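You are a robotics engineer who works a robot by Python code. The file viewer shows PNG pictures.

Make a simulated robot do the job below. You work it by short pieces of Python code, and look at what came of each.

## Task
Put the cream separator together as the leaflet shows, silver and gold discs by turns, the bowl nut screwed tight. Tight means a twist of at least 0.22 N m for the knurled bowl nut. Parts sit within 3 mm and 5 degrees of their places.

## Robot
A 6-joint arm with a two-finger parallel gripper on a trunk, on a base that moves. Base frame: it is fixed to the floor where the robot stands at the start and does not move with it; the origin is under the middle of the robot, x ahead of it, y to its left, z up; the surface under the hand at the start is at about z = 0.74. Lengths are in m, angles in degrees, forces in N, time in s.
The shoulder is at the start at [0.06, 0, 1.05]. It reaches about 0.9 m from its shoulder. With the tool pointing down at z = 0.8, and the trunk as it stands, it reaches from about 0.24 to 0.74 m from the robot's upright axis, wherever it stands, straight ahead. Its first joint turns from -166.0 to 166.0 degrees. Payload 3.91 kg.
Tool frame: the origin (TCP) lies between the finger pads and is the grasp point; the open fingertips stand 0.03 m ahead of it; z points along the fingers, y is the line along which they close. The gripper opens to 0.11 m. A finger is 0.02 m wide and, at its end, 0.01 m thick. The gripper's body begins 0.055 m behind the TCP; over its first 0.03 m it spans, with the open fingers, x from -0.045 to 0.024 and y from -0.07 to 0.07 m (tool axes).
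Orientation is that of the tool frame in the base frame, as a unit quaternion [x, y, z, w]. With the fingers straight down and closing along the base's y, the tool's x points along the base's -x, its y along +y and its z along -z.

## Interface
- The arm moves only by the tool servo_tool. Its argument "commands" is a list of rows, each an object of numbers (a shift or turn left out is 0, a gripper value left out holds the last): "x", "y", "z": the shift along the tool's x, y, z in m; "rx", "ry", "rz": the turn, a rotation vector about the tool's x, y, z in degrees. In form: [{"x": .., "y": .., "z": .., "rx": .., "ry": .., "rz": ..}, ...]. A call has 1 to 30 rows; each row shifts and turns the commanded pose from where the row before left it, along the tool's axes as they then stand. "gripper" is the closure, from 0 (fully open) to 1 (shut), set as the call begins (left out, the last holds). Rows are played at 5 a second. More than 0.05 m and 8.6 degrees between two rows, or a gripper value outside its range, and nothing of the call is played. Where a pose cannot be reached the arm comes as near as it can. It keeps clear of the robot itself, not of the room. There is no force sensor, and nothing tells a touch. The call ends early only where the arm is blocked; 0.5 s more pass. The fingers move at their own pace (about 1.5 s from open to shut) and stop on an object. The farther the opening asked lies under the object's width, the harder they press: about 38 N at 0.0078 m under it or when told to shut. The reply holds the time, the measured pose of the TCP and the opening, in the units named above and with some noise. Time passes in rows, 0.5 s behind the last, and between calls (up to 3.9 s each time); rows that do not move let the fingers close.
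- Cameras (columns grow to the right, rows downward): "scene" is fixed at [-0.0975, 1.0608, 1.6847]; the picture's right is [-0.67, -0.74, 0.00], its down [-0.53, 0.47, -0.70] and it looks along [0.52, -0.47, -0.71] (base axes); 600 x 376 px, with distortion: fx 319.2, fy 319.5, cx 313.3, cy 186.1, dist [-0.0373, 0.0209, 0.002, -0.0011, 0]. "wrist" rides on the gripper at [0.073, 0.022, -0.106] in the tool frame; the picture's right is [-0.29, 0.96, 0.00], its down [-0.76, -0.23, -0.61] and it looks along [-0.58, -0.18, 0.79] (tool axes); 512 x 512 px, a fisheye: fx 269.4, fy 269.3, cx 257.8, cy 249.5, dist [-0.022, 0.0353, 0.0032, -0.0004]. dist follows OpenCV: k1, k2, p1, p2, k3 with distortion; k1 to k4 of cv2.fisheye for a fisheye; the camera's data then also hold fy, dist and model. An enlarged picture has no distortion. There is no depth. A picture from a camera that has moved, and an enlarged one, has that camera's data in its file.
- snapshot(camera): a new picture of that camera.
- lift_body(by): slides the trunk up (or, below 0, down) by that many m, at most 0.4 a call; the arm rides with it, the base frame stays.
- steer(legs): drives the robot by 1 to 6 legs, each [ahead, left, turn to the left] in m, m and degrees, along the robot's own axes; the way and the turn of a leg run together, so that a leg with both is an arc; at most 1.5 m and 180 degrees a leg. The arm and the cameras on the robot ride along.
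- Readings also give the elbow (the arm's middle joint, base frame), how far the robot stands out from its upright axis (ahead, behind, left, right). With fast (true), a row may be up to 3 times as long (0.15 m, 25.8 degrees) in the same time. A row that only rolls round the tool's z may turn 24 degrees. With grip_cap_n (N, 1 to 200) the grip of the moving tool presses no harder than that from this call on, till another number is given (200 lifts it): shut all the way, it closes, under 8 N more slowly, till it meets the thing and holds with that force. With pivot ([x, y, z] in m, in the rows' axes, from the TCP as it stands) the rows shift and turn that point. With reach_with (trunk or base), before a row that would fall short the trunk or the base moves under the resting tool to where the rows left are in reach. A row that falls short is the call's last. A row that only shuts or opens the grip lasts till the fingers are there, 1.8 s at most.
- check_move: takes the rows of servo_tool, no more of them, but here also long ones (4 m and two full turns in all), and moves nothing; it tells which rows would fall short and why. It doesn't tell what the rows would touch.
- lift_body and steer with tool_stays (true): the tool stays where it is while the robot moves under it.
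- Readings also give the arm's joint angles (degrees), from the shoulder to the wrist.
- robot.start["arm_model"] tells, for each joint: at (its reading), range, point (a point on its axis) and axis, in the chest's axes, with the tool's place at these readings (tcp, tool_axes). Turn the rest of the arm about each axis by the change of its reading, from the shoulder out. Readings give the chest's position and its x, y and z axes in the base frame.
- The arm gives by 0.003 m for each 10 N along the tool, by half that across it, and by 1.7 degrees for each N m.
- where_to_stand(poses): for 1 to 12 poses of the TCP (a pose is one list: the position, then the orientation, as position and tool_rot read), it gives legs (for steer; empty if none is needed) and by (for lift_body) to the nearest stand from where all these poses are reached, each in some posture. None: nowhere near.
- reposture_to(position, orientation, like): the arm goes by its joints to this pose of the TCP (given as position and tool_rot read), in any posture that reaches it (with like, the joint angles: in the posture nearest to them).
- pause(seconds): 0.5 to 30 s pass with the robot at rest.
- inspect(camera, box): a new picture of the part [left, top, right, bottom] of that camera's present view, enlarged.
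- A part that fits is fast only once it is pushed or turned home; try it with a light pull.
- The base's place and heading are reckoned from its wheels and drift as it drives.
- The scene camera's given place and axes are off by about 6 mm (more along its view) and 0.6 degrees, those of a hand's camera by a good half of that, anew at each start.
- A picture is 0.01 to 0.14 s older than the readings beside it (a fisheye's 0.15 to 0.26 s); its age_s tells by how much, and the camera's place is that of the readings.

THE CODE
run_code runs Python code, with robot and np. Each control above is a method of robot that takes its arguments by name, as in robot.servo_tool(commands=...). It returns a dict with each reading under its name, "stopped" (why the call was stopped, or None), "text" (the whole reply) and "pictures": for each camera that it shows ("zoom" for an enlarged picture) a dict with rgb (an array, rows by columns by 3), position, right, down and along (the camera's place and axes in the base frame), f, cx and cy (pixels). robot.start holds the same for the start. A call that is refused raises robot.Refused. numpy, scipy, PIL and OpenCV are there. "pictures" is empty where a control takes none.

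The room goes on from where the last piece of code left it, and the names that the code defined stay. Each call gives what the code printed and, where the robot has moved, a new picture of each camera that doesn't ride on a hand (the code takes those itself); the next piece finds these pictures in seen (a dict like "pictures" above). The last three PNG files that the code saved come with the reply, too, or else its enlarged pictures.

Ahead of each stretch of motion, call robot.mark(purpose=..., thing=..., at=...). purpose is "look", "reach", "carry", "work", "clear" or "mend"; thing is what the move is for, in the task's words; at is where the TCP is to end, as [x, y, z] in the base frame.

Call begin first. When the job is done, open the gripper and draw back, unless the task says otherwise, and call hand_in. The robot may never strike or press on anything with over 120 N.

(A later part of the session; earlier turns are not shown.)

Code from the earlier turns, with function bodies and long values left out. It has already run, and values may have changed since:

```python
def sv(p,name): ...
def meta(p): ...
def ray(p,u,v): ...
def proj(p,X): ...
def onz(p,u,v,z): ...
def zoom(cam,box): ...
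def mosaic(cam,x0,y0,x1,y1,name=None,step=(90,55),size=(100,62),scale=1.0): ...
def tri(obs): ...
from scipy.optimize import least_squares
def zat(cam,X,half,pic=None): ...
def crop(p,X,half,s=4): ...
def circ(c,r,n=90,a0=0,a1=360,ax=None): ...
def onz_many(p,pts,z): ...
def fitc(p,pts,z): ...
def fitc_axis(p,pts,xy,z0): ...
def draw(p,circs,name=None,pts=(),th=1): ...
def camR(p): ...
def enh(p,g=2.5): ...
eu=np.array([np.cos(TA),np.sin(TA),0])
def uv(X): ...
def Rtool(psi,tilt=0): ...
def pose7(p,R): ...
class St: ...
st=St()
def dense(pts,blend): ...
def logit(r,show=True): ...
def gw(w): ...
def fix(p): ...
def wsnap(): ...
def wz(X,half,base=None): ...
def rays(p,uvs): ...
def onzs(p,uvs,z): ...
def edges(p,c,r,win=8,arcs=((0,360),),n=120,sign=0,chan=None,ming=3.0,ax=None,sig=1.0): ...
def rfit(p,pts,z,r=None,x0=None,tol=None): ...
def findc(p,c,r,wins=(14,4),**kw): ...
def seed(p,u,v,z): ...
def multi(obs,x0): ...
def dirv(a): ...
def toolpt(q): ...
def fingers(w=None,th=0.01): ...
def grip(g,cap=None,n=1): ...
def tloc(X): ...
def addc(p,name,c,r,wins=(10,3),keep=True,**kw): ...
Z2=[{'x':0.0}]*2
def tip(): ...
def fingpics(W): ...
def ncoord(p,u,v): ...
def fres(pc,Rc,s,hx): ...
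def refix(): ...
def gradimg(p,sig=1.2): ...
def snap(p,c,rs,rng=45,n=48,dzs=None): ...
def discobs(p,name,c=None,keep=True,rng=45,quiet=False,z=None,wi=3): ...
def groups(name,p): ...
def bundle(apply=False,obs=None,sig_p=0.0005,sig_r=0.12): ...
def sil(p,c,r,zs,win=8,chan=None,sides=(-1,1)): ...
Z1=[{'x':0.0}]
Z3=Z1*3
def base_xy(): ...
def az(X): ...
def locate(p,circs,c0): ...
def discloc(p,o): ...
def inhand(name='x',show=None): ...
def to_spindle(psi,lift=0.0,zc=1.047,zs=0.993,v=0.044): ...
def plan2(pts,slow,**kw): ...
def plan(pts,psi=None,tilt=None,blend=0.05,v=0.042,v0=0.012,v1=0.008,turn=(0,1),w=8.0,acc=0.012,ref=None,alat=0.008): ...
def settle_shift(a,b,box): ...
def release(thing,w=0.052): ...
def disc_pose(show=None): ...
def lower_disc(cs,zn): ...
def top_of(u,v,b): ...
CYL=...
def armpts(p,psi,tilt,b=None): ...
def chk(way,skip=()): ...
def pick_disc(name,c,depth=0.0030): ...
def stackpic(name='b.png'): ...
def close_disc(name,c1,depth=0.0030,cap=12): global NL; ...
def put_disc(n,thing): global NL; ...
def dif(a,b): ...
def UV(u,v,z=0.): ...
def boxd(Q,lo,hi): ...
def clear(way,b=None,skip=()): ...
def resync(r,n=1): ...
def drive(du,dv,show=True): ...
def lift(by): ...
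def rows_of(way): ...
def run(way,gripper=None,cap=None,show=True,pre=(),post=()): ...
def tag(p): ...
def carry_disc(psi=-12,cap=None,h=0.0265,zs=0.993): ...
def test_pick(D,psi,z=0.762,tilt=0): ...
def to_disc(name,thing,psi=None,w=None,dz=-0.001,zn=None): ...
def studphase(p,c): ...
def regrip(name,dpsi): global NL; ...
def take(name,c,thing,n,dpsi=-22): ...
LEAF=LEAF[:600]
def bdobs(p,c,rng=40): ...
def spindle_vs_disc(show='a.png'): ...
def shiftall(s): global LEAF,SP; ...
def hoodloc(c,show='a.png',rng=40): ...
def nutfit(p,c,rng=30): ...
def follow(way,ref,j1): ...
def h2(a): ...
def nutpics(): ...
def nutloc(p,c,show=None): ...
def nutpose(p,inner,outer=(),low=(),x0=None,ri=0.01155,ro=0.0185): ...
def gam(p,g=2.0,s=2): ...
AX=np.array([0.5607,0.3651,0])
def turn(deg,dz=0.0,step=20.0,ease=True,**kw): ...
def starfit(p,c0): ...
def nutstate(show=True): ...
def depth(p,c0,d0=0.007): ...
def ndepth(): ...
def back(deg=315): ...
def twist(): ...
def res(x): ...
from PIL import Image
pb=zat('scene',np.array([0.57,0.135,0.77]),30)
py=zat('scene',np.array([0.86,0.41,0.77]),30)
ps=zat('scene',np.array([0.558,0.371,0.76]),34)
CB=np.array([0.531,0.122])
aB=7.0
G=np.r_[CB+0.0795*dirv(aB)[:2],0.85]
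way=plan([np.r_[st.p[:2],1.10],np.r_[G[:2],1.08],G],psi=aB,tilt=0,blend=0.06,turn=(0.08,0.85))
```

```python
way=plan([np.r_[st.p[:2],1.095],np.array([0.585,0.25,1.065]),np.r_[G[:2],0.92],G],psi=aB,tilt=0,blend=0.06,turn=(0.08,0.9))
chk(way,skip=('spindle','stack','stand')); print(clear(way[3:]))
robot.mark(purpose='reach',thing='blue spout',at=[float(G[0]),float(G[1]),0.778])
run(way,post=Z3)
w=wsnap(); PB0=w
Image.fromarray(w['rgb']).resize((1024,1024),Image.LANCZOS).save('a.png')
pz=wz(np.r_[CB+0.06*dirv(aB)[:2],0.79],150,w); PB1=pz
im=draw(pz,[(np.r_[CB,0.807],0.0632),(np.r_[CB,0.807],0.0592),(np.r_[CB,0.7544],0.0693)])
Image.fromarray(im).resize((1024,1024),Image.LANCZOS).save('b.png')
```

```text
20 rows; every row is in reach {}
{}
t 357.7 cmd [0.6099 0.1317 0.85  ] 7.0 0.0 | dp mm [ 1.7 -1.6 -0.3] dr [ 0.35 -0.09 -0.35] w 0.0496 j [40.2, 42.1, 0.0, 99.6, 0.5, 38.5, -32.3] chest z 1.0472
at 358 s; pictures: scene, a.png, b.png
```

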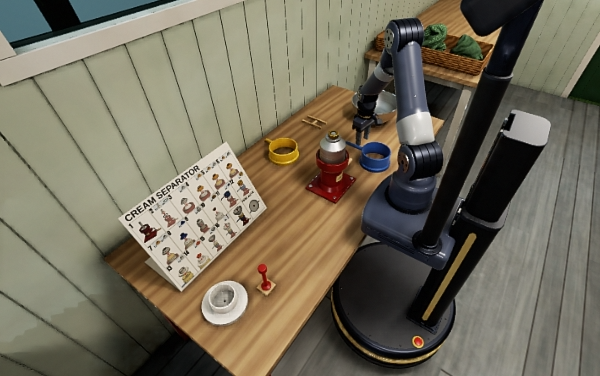

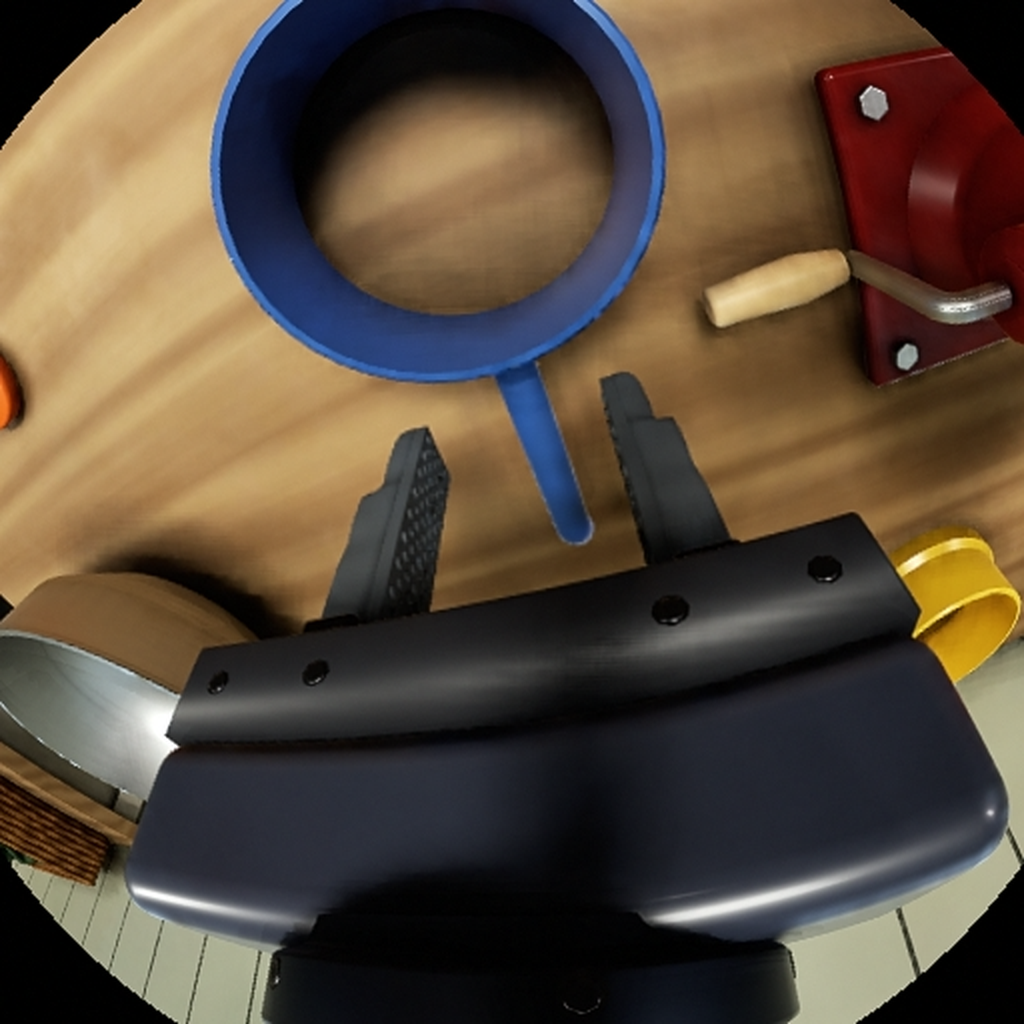

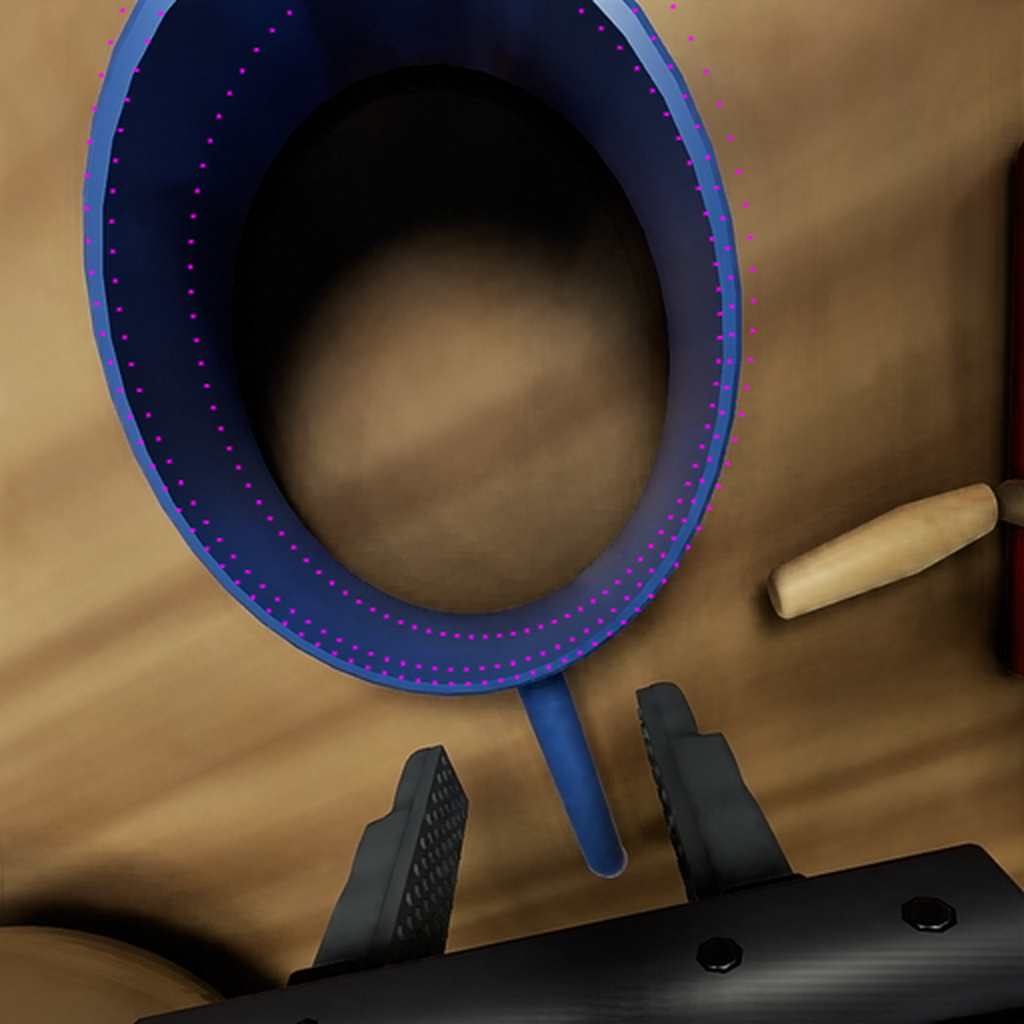

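```python
w=PB0
pr=wz(np.r_[CB+0.02*dirv(aB)[:2],0.807],125,w); PB2=pr
c=snap(pr,np.r_[CB,0.807],[0.0632,0.0592],rng=25)
eo=edges(pr,c,0.0632,win=4); ei=edges(pr,c,0.0592,win=4)
co,ro,ko=rfit(pr,eo,0.807,0.0632); ci,ri,ki=rfit(pr,ei,0.807,0.0592)
print(c,co,ro,len(ko),ci,ri,len(ki))
print('locate',locate(pr,[(ko,0.0632,0),(ki,0.0592,0)],c))
im=draw(pr,[(co,ro),(ci,ri)]); Image.fromarray(im).resize((1024,1024),Image.LANCZOS).save('a.png')
pp=wz(np.r_[CB+0.115*dirv(aB)[:2],0.775],55,w); PB3=pp
Image.fromarray(pp['rgb']).resize((1024,1024),Image.LANCZOS).save('b.png')
pc=tag(zoom('wrist',[335,20,512,197])); PB4=pc
Image.fromarray(pc['rgb']).resize((1024,1024),Image.LANCZOS).save('c.png')
```

```text
[0.533  0.1199 0.807 ] [0.5335 0.1196 0.807 ] 0.0633876941458331 102 [0.5338 0.1194 0.807 ] 0.06010633316543495 108
locate [0.5336 0.1198 0.8083]
at 358 s; pictures: a.png, b.png, c.png
```

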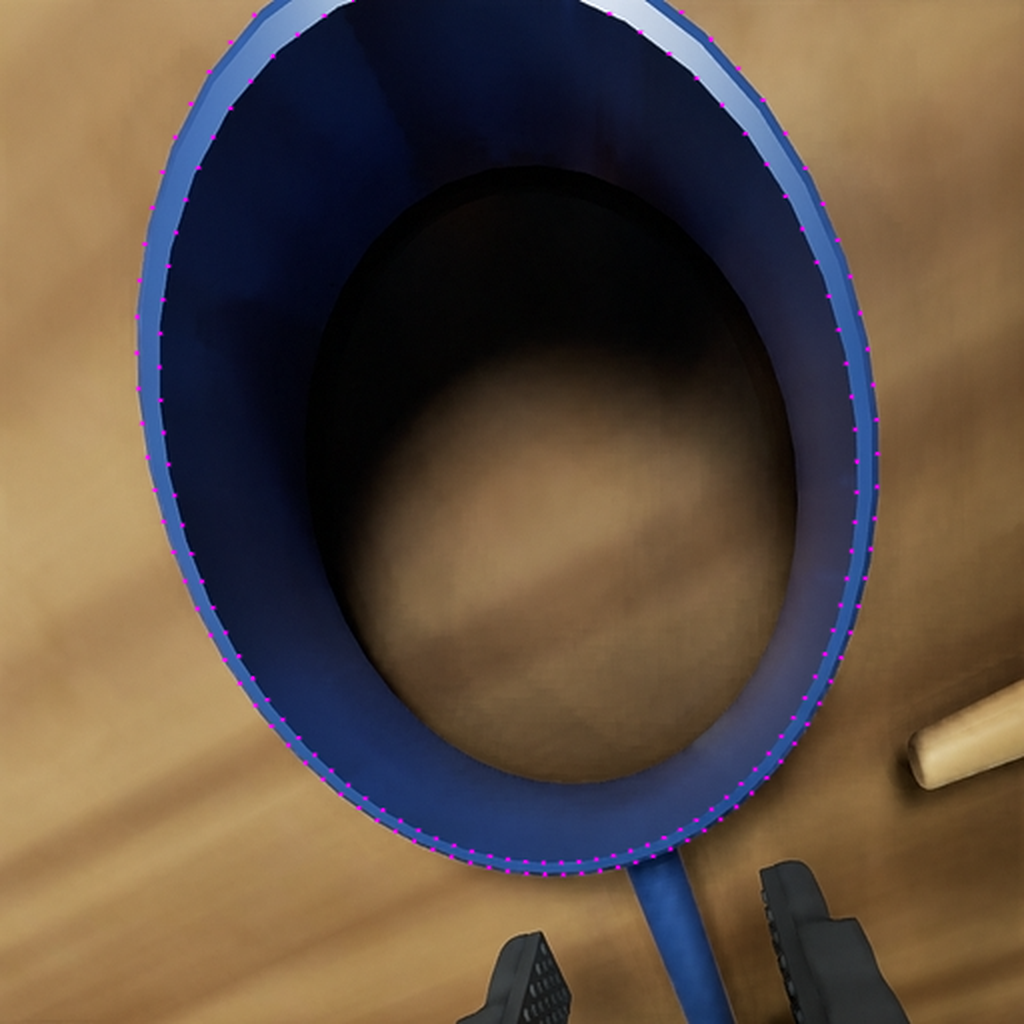

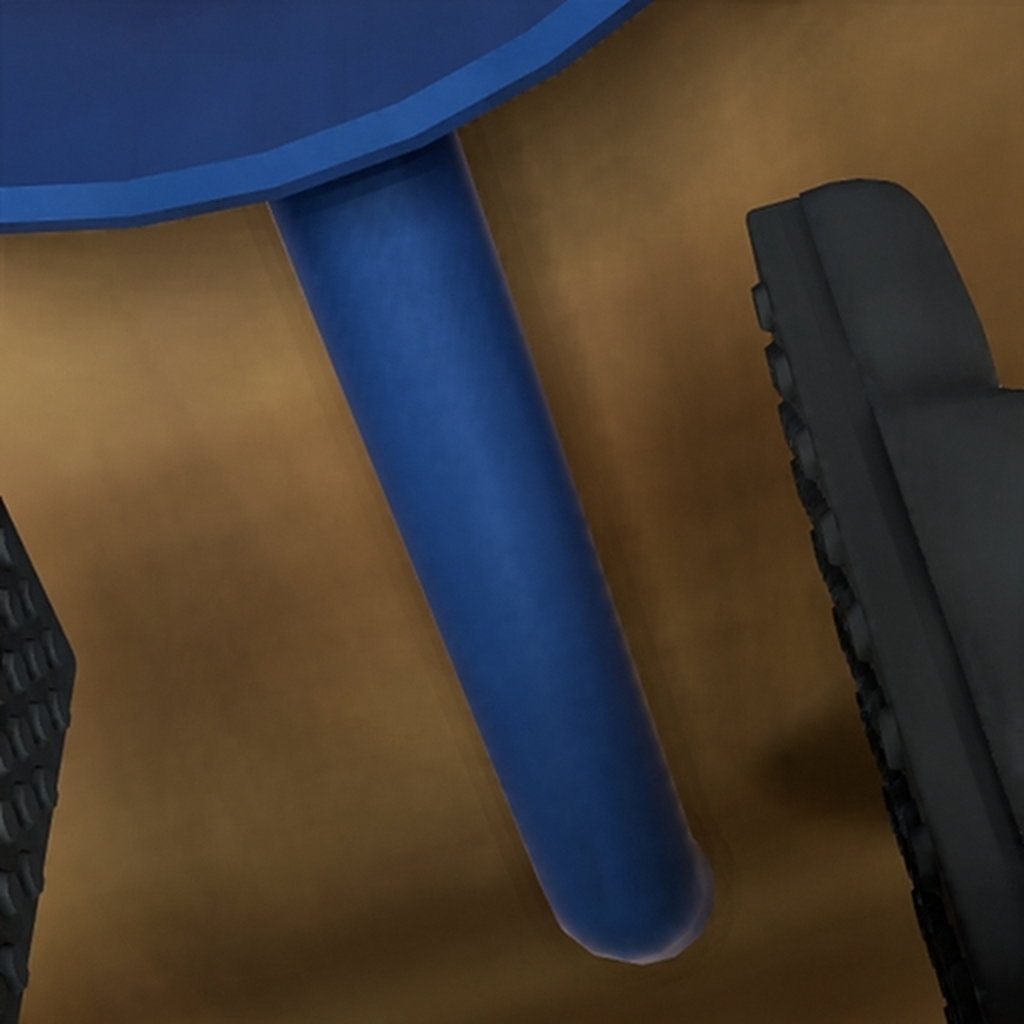

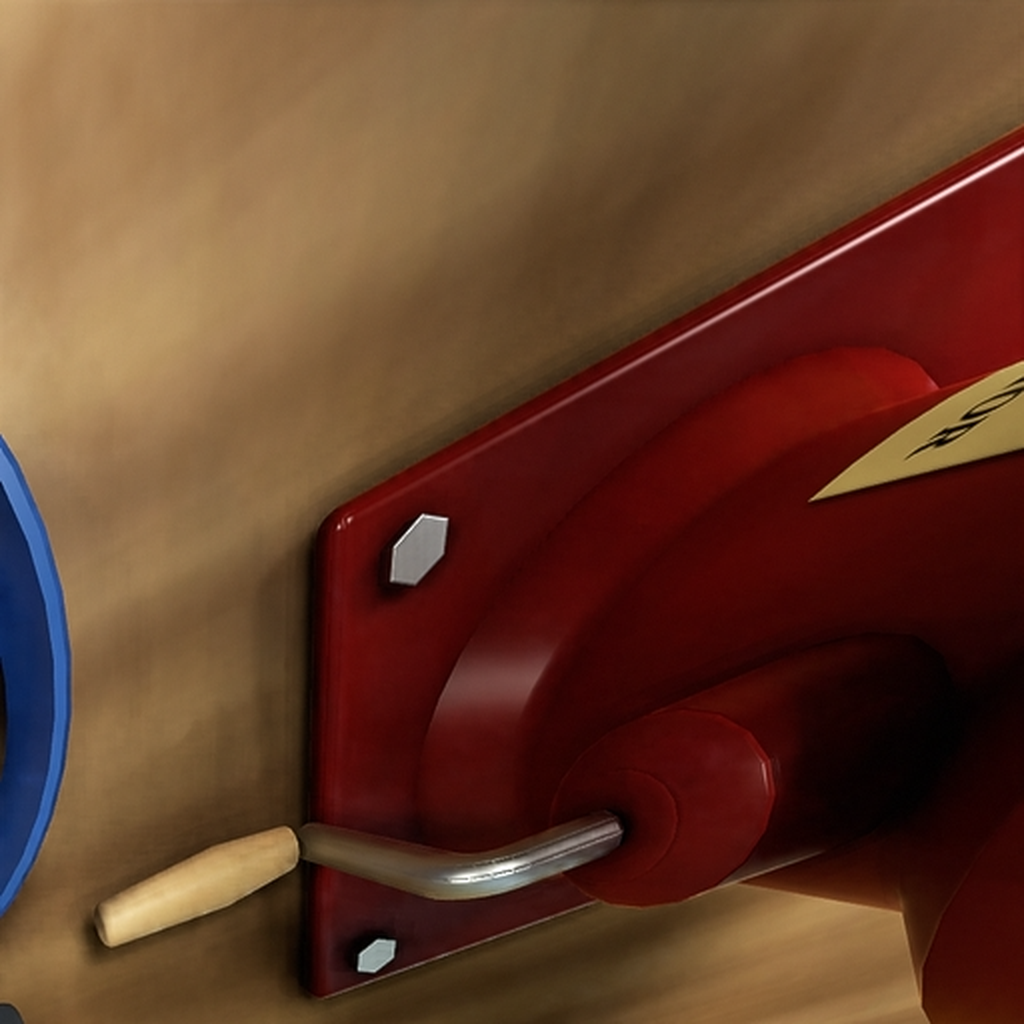

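```python
H=lambda q:(q[0]/2-0.25,q[1]/2-0.25)
def ang(d): return float(np.degrees(np.arctan2(d[1],d[0])))
b1=onz(pc,*H((419,550)),0.754); b2=onz(pc,*H((376,956)),0.754); print(b1,b2,ang(b2-b1),np.linalg.norm(b2-b1))
e1=onz(pc,*H((400,484)),0.75); e2=onz(pc,*H((1015,147)),0.75); print('front edge',ang(e1-e2))
for z in (0.77,0.78):
    h1=onz(pc,*H((103,926)),z); h2=onz(pc,*H((296,846)),z); print('handle',h1,h2,ang(h1-h2),ang(h1[:2]-AX[:2]))
CB=np.array([0.5336,0.1197])
L=[(275,210),(545,895)]; Rr=[(458,137),(690,835)]
for zs in ((0.78,0.768),(0.78,0.78)):
    m=[(onz(pp,*H(l),z)+onz(pp,*H(r),z))/2 for l,r,z in zip(L,Rr,zs)]
    wd=[np.abs((onz(pp,*H(l),z)-onz(pp,*H(r),z))@dirv(97)) for l,r,z in zip(L,Rr,zs)]
    print(m,[ang(q[:2]-CB) for q in m],[np.linalg.norm(q[:2]-CB) for q in m],ang(m[1]-m[0]),wd)
# triangulate the pipe's axis with the scene picture
def plane(p,a,b):
    n=np.cross(ray(p,*a),ray(p,*b)); return n/np.linalg.norm(n)
n1=plane(pp,H(L[0]),H(L[1])); n2=plane(pp,H(Rr[0]),H(Rr[1])); nm=(n1+n2)/np.linalg.norm(n1+n2)
for r_ in (0.08,0.12,0.16):
    d=ray(pb,247,143); 
print(nm)
for q in [(247,143),(100,86)]:
    d=ray(pb,*q); o=pb['position']+[0.003,-0.006,0]; t=((pp['position']-o)@nm)/(d@nm); X=o+t*d; print(X,np.linalg.norm(X[:2]-CB),ang(X[:2]-CB), 'dia',abs((X-pp['position'])@n1)*2)
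```

```text
[0.5204 0.2855 0.754 ] [0.6335 0.3138 0.754 ] 14.041456972589106 0.11652043562756313
front edge -76.00462028769928
handle [0.5979 0.2051 0.77  ] [0.5836 0.263  0.77  ] -76.15516064176747 -76.91382937763342
handle [0.5944 0.2018 0.78  ] [0.5809 0.2566 0.78  ] -76.15516064176757 -78.34954549500569
[array([0.608 , 0.1304, 0.78  ]), array([0.6918, 0.1416, 0.768 ])] [8.214474764992682, 7.868668332575451] [np.float64(0.07516463488279598), np.float64(0.15965848862555695)] 7.561053229103973 [np.float64(0.015447129871313194), np.float64(0.016099652553803575)]
[array([0.608 , 0.1304, 0.78  ]), array([0.6816, 0.1417, 0.78  ])] [8.214474764992682, 8.468646968040407] [np.float64(0.07516463488279598), np.float64(0.14959348622866475)] 8.725326739200122 [np.float64(0.015447129871313194), np.float64(0.01506964363324165)]
[ 0.1501 -0.9785  0.1414]
[0.6047 0.1297 0.7779] 0.07182990277857926 7.989098184645779 dia 0.015517824760449979
[0.6859 0.141  0.7699] 0.1537411007162586 7.95605856011224 dia 0.015871229827859334
at 358 s; pictures: none, as the robot has not moved
```

```python
aB=8.0
G=np.r_[CB+0.0805*dirv(aB)[:2],0.778]
way=plan([np.r_[G[:2],0.815],G],psi=aB,blend=0.02,v=0.025,turn=(0,0.5))
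print(len(way)); robot.mark(purpose='reach',thing='blue spout',at=[float(x) for x in G])
run(way,post=Z2)
w=wsnap(); Image.fromarray(w['rgb']).resize((1024,1024),Image.LANCZOS).save('a.png')
def ringfit(w,c,ro=0.0634,ri=0.0601,name=None,half=150,look=None,rng=25):
    pr=wz(look if look is not None else c+0.04*dirv(st.psi),half,w)
    c2=snap(pr,c,[ro,ri],rng=rng)
    eo=edges(pr,c2,ro,win=4); ei=edges(pr,c2,ri,win=4)
    co,r1,ko=rfit(pr,eo,c[2],ro); ci,r2,ki=rfit(pr,ei,c[2],ri)
    x=locate(pr,[(ko,ro,0),(ki,ri,0)],c2)
    print('outer',co,round(r1,4),len(ko),'inner',ci,round(r2,4),len(ki),'loc',x,'tool',tloc(x))
    if name: Image.fromarray(draw(pr,[(x,ro),(x,ri)])).resize((1024,1024),Image.LANCZOS).save(name)
    return x,pr,ko,ki
x,pr,ko,ki=ringfit(w,np.r_[CB,0.807],name='b.png')
sv(zat('scene',np.array([0.59,0.135,0.78]),30),'c.png')
```

```text
5
t 359.2 cmd [0.6133 0.1309 0.778 ] 8.0 0.0 | dp mm [ 2.2 -1.6  0.9] dr [ 0.33  0.14 -0.2 ] w 0.0496 j [40.1, 52.7, 0.0, 97.8, 0.6, 29.8, -33.4] chest z 1.0472 
outer [0.5331 0.1206 0.807 ] 0.0624 44 inner [0.5333 0.1204 0.807 ] 0.0597 24 loc [0.5329 0.1205 0.8062] tool [ 0.0811  0.0009 -0.0282]
at 359 s; pictures: scene, a.png, b.png, c.png
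```

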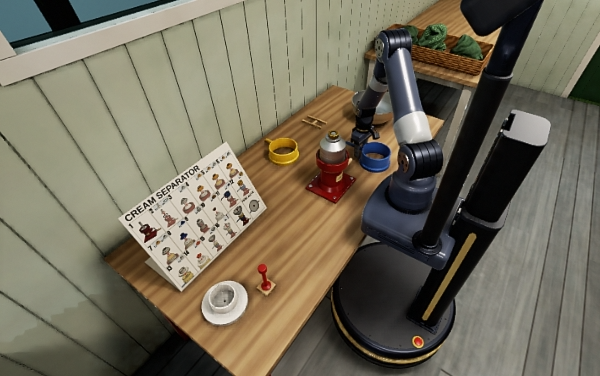

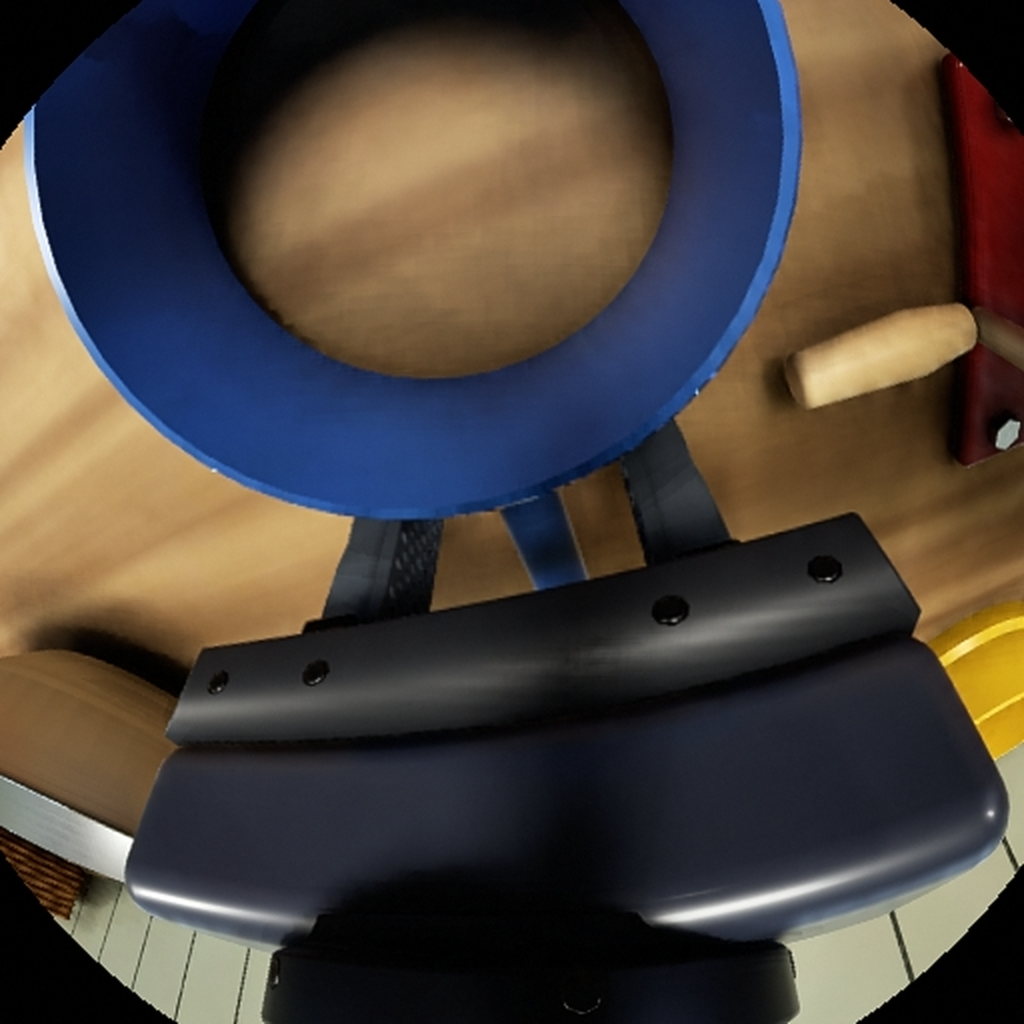

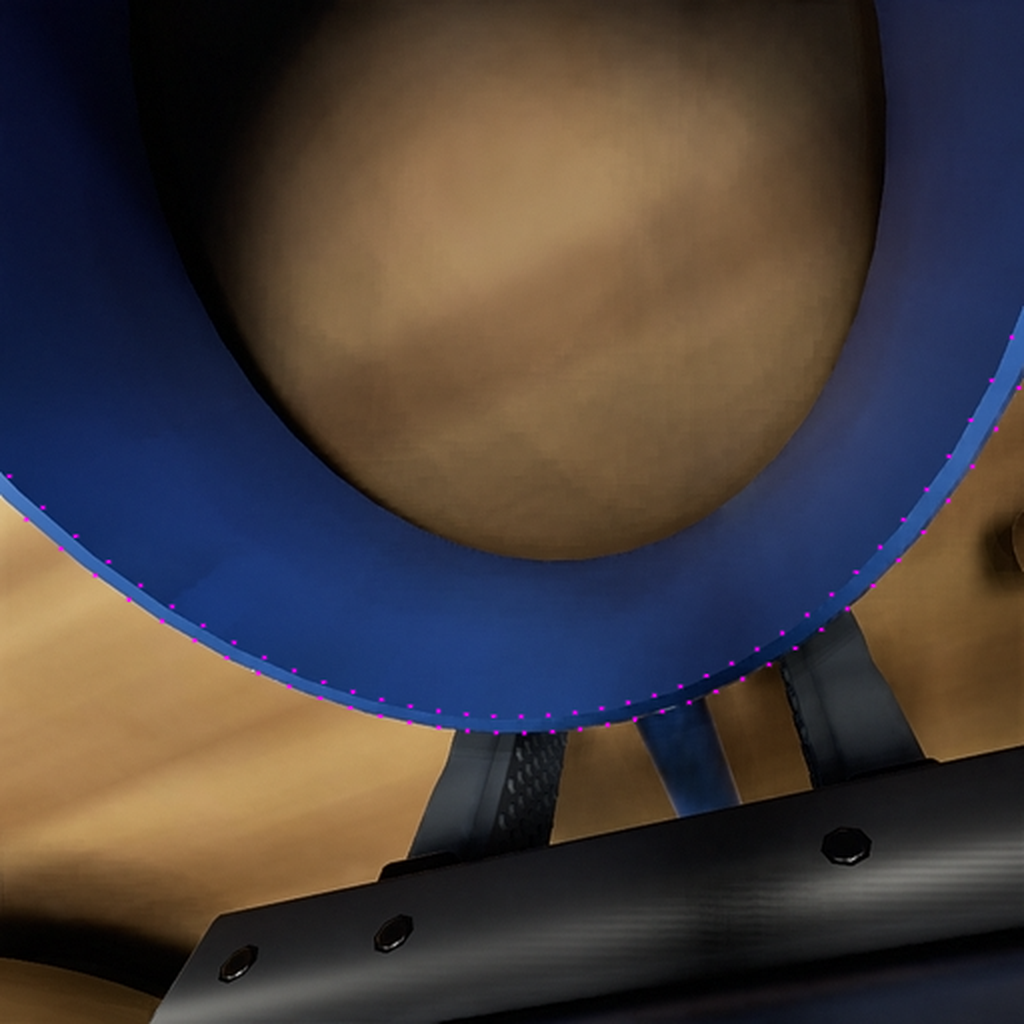

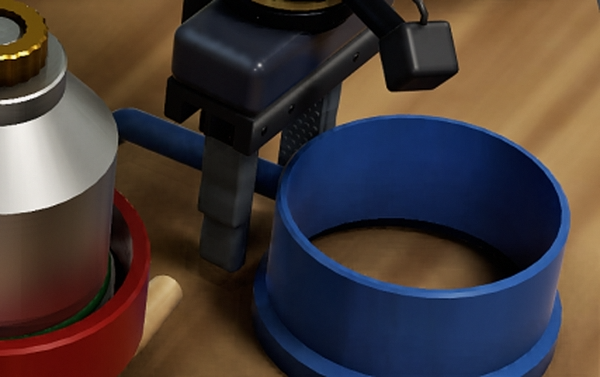

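```python
grip(1.0,cap=200,n=1)
w=wsnap(); 
w=wsnap(); WB_ref=w
Image.fromarray(w['rgb']).resize((1024,1024),Image.LANCZOS).save('a.png')
sv(zat('scene',np.array([0.59,0.135,0.78]),30),'c.png')
```

```text
t 360.2 cmd [0.6133 0.1309 0.778 ] 8.0 0.0 | dp mm [ 2.2 -2.   0.2] dr [ 0.33  0.25 -0.2 ] w 0.0155 j [40.1, 52.8, 0.0, 97.8, 0.5, 29.7, -33.4] chest z 1.0472
at 360 s; pictures: scene, a.png, c.png
```

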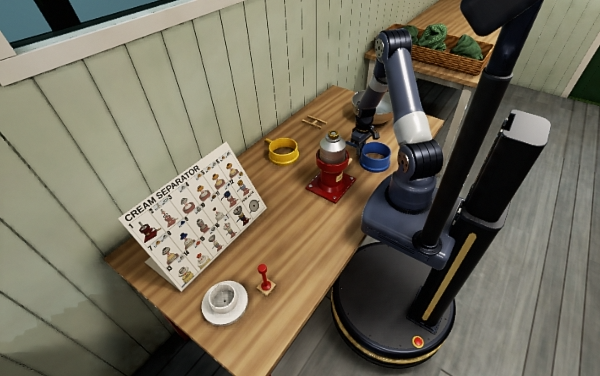

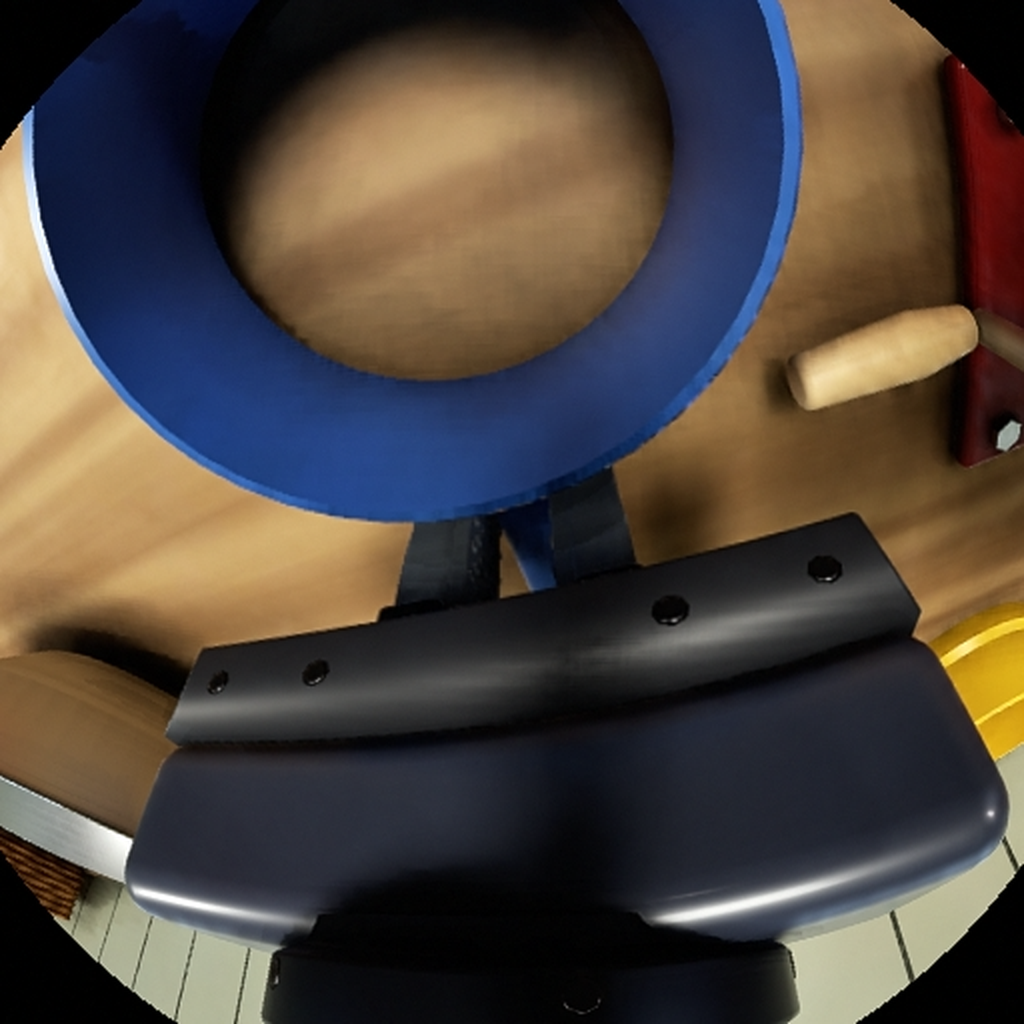

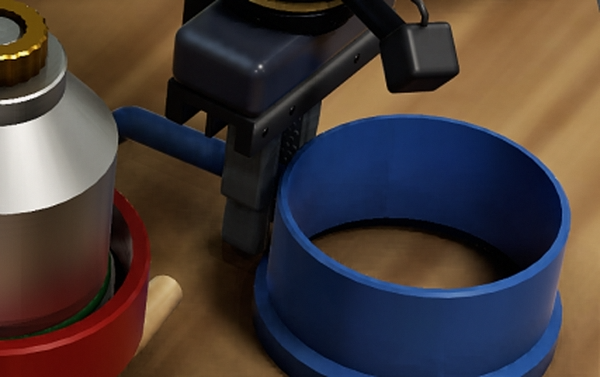

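```python
def circ3(c,r,nrm,n=120,arc=(0,360)):
    nrm=np.array(nrm,float)/np.linalg.norm(nrm); a=np.cross([0,1.,0],nrm); a/=np.linalg.norm(a); b=np.cross(nrm,a)
    t=np.radians(np.linspace(arc[0],arc[1],n,endpoint=False)); return np.array(c)+r*(np.cos(t)[:,None]*a+np.sin(t)[:,None]*b)
def onplane(p,pts,c,nrm):
    D=np.array([ray(p,u,v) for u,v in pts]); t=((np.array(c)-p['position'])@nrm)/(D@nrm); return p['position']+D*t[:,None]
def pose5(obs,c0,free_tilt=True,n0=(0,0)):
    """obs: [(pic,pts,r,dz)] -> centre, tilt (dx,dy of the axis, deg), rms px"""
    def res(x):
        nrm=np.array([x[3],x[4],1.]) if free_tilt else np.array([np.radians(n0[0]),np.radians(n0[1]),1.]); nrm/=np.linalg.norm(nrm); o=[]
        for p,k,r,dz in obs:
            c=x[:3]+dz*nrm; o.append((np.linalg.norm(onplane(p,k,c,nrm)-c,axis=1)-r)*1e3)
        return np.concatenate(o)
    f=least_squares(res,np.r_[c0,0,0],x_scale=[1e-3]*3+[1e-2]*2,loss='soft_l1',f_scale=0.15)
    return f.x[:3],np.degrees(f.x[3:]),float(np.median(np.abs(f.fun)))
def ringpose(w,c,h=0.058,name=None,ro=0.0630,ri=0.060,chan=(-1,0,1),sg=1,win=5,low=True):
    # the hand picture as a whole: outer edge of the top rim, inner edge of the wall's foot
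    a=st.psi
    k1=edges(w,c,ro,win=win,arcs=((a-100,a-22),(a+22,a+100)),n=100,chan=chan,sign=-sg,ming=4,sig=0.7)
    k2=edges(w,c-[0,0,h],ri,win=win,arcs=((a-100,a+100),),n=100,chan=chan,sign=sg,ming=3,sig=0.7)
    x,t,e=pose5([(w,k1,ro,0),(w,k2,ri,-h)],c)
    Rm=Rtool(st.psi,st.tilt); nrm=np.r_[np.radians(t),1]
    print('top centre',x,'tool',tloc(x),'tilt world',t.round(2),'tilt tool',np.degrees(Rm.T@nrm)[:2].round(2),'err mm',round(e,3),len(k1),len(k2))
    if name:
        im=draw(w,[circ3(x,ro,nrm),circ3(x-h*nrm,ri,nrm)],pts=np.vstack([k1,k2])[::3]); Image.fromarray(im).resize((1024,1024),Image.LANCZOS).save(name)
    return x,nrm
x0,n0=ringpose(WB_ref,np.r_[0.5333,0.1203,0.807],name='a.png'); LB0=tloc(x0)
robot.mark(purpose='carry',thing='blue spout',at=[float(AX[0]+0.0805*dirv(124)[0]),float(AX[1]+0.0805*dirv(124)[1]),0.931])
way=plan([st.p+[0,0,0.045]],v=0.02,v0=0.005,v1=0.012)
run(way,post=Z1)
w=wsnap(); x1,n1=ringpose(w,toolpt(LB0)[0],name='b.png',win=9)
sv(zat('scene',np.array([0.58,0.135,0.81]),30),'c.png')
```

```text
top centre [0.5334 0.1211 0.8061] tool [ 0.0805  0.0014 -0.0281] tilt world [-0.26  1.04] tilt tool [0.11 1.06] err mm 0.065 41 55
t 361.7 cmd [0.6133 0.1309 0.823 ] 8.0 0.0 | dp mm [ 0.5 -1.4  1.1] dr [ 0.34  0.02 -0.2 ] w 0.0155 j [40.2, 46.0, 0.0, 98.9, 0.6, 35.3, -33.4] chest z 1.0472 
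top centre [0.5333 0.1211 0.8512] tool [ 0.0806  0.0014 -0.0282] tilt world [-0.35  1.07] tilt tool [0.2  1.11] err mm 0.052 41 55
at 362 s; pictures: scene, a.png, b.png, c.png
```

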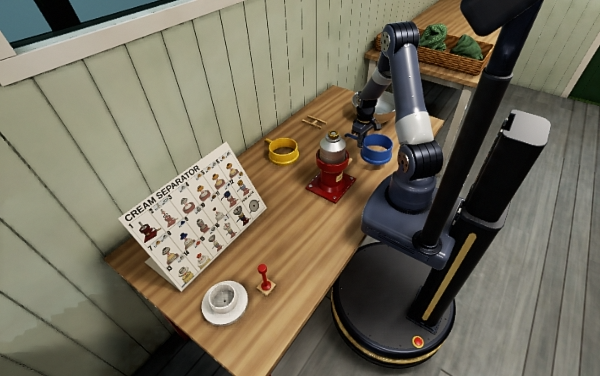

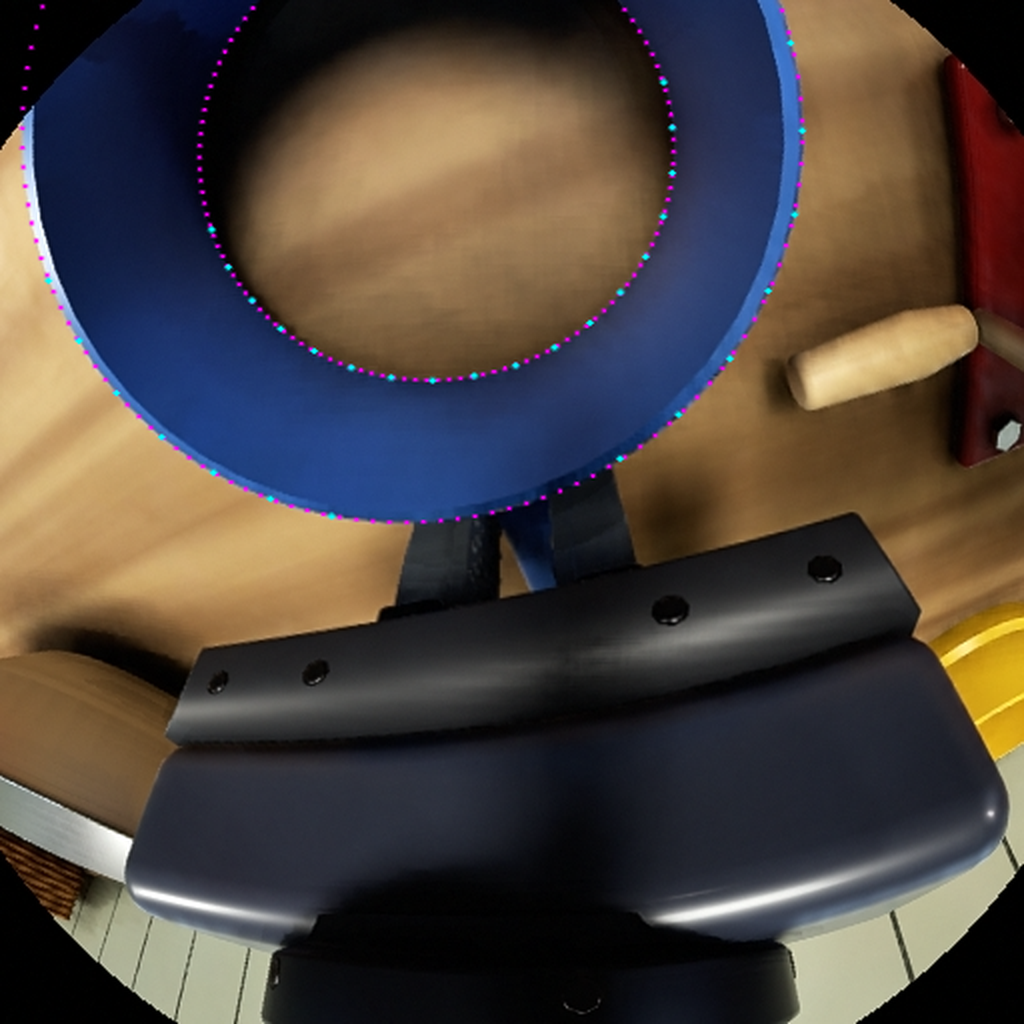

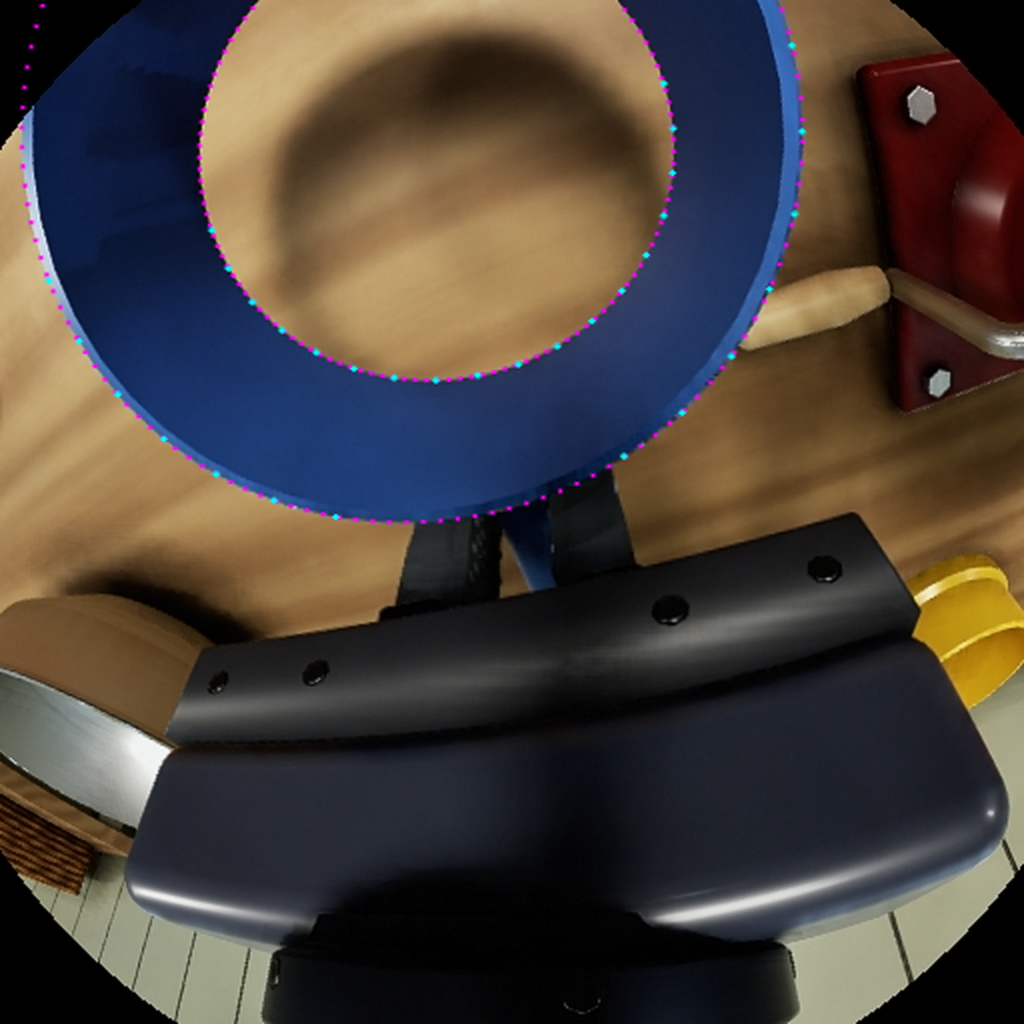

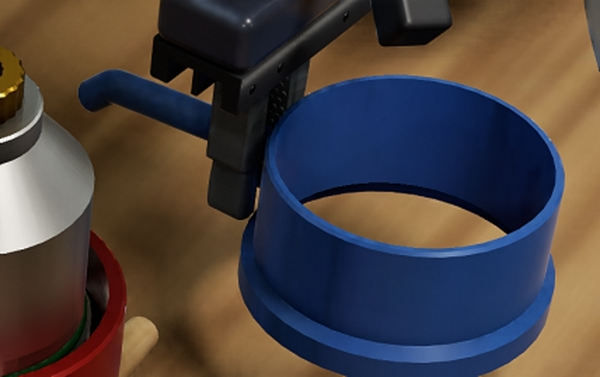

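```python
REFB=np.array([0.0805,0.0005,0.038])
def spoutpts(ref,h,rt):
    t=np.radians(np.arange(0,360,15)); P=[ref+[0.07*np.cos(a),0.07*np.sin(a),-dz] for a in t for dz in (0,h)]
    P+=[ref+[-r_,0,-0.017] for r_ in np.linspace(0.07,rt+0.008,8)]
    return np.array(P)
def carryclear(way,P,skip=()):
    best={}
    for i,(p,ps,ti) in enumerate(way):
        Q=p+P@Rtool(ps,ti).T
        ds={k:np.hypot(np.maximum(np.hypot(Q[:,0]-c[0],Q[:,1]-c[1])-c[2],0),np.maximum(Q[:,2]-c[3],0)).min() for k,c in CYL.items() if k not in skip}
        ds['leaf']=np.linalg.norm(Q[:,None]-LEAF[None],axis=2).min(); ds['wall']=(1.09-Q@eu).min()
        ds['axis']=np.linalg.norm(Q[:,:2]-np.array(base_xy())[:2],axis=1).min()
        for k,d in ds.items():
            if k not in best or d<best[k][0]: best[k]=(round(float(d),3),i)
    return {k:v for k,v in best.items() if v[0]<0.08 or k=='axis'}
CYL.pop('blue',None)
c0=toolpt(REFB)[0]
way=plan([np.r_[c0[0],c0[1]+0.015,1.055],np.r_[AX[:2],1.055],np.r_[AX[:2],0.985]],psi=124.0,ref=REFB,blend=0.07,v=0.036,turn=(0.1,0.85),w=7)
for q in way: print(q[0],round(q[1]),q[0]+Rtool(q[1],q[2])@REFB)
chk(way,skip=('spindle','stack')); print(carryclear(way,spoutpts(REFB,0.067,0.175)))
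print(carryclear(way[:-5],spoutpts(REFB,0.067,0.175)))
```

```text
[0.6133 0.1318 0.8385] 8 [0.5335 0.1211 0.8005]
[0.6133 0.1331 0.8621] 8 [0.5335 0.1224 0.8241]
[0.6125 0.1398 0.8936] 12 [0.5335 0.1241 0.8556]
[0.61   0.1508 0.923 ] 18 [0.5335 0.1257 0.885 ]
[0.6065 0.1612 0.9483] 25 [0.5335 0.1272 0.9103]
[0.6019 0.171  0.9712] 32 [0.5335 0.1284 0.9332]
[0.5963 0.18   0.9927] 39 [0.5335 0.1296 0.9547]
[0.5898 0.1883 1.0132] 46 [0.5335 0.1308 0.9752]
[0.5825 0.1961 1.033 ] 53 [0.5336 0.1322 0.995 ]
[0.5749 0.206  1.052 ] 60 [0.534  0.1367 1.014 ]
[0.5673 0.2194 1.0689] 67 [0.5349 0.1457 1.0309]
[0.5598 0.2369 1.082 ] 74 [0.5365 0.1598 1.044 ]
[0.5525 0.2569 1.0897] 80 [0.5386 0.1776 1.0517]
[0.5452 0.2775 1.0928] 87 [0.5409 0.1972 1.0548]
[0.5379 0.298  1.093 ] 94 [0.5433 0.2177 1.055 ]
[0.5309 0.3184 1.093 ] 101 [0.5458 0.2393 1.055 ]
[0.5243 0.3392 1.093 ] 108 [0.5486 0.2625 1.055 ]
[0.5183 0.3615 1.093 ] 115 [0.5516 0.2882 1.055 ]
[0.5136 0.3853 1.0912] 121 [0.5549 0.3162 1.0532]
[0.5128 0.4045 1.0834] 124 [0.5574 0.3375 1.0454]
[0.5146 0.4192 1.0704] 124 [0.5592 0.3522 1.0324]
[0.5157 0.4284 1.0515] 124 [0.5603 0.3614 1.0135]
[0.516  0.4317 1.0339] 124 [0.5606 0.3646 0.9959]
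[0.5161 0.4321 1.023 ] 124 [0.5607 0.3651 0.985 ]
24 rows; every row is in reach {}
{'spindle': (0.052, 18), 'stack': (0.019, 23), 'axis': (0.293, 15)}
{'spindle': (0.052, 18), 'stack': (0.061, 10), 'axis': (0.293, 15)}
at 362 s; pictures: scene
```

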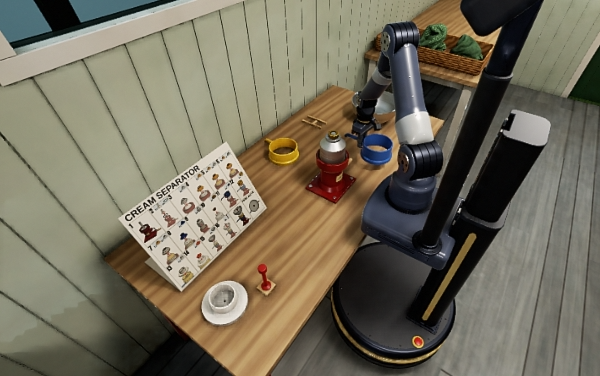

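```python
run(way,post=Z3)
w=wsnap(); x1,n1=ringpose(w,toolpt(LB0)[0],name='a.png',win=6)
pn=wz(np.r_[AX[:2],1.0],70,w); Image.fromarray(draw(pn,[(np.r_[AX[:2],1.002],0.0195),(np.r_[AX[:2],0.989],0.027),(np.r_[AX[:2],0.954],0.0485)])).resize((1024,1024),Image.LANCZOS).save('b.png')
sv(zat('scene',np.array([0.55,0.39,0.98]),50),'c.png')
```

```text
t 367.2 cmd [0.5161 0.4321 1.023 ] 124.0 0.0 | dp mm [0.7 0.4 1.8] dr [ 0.21  0.15 -0.31] w 0.0155 j [-10.0, 7.6, 0.0, 109.9, 0.4, 62.4, -99.0] chest z 1.0474 
top centre [0.56   0.3643 1.0512] tool [ 0.0808  0.0015 -0.0282] tilt world [-0.79 -0.97] tilt tool [0.36 1.19] err mm 0.067 41 55
at 367 s; pictures: scene, a.png, b.png, c.png
```

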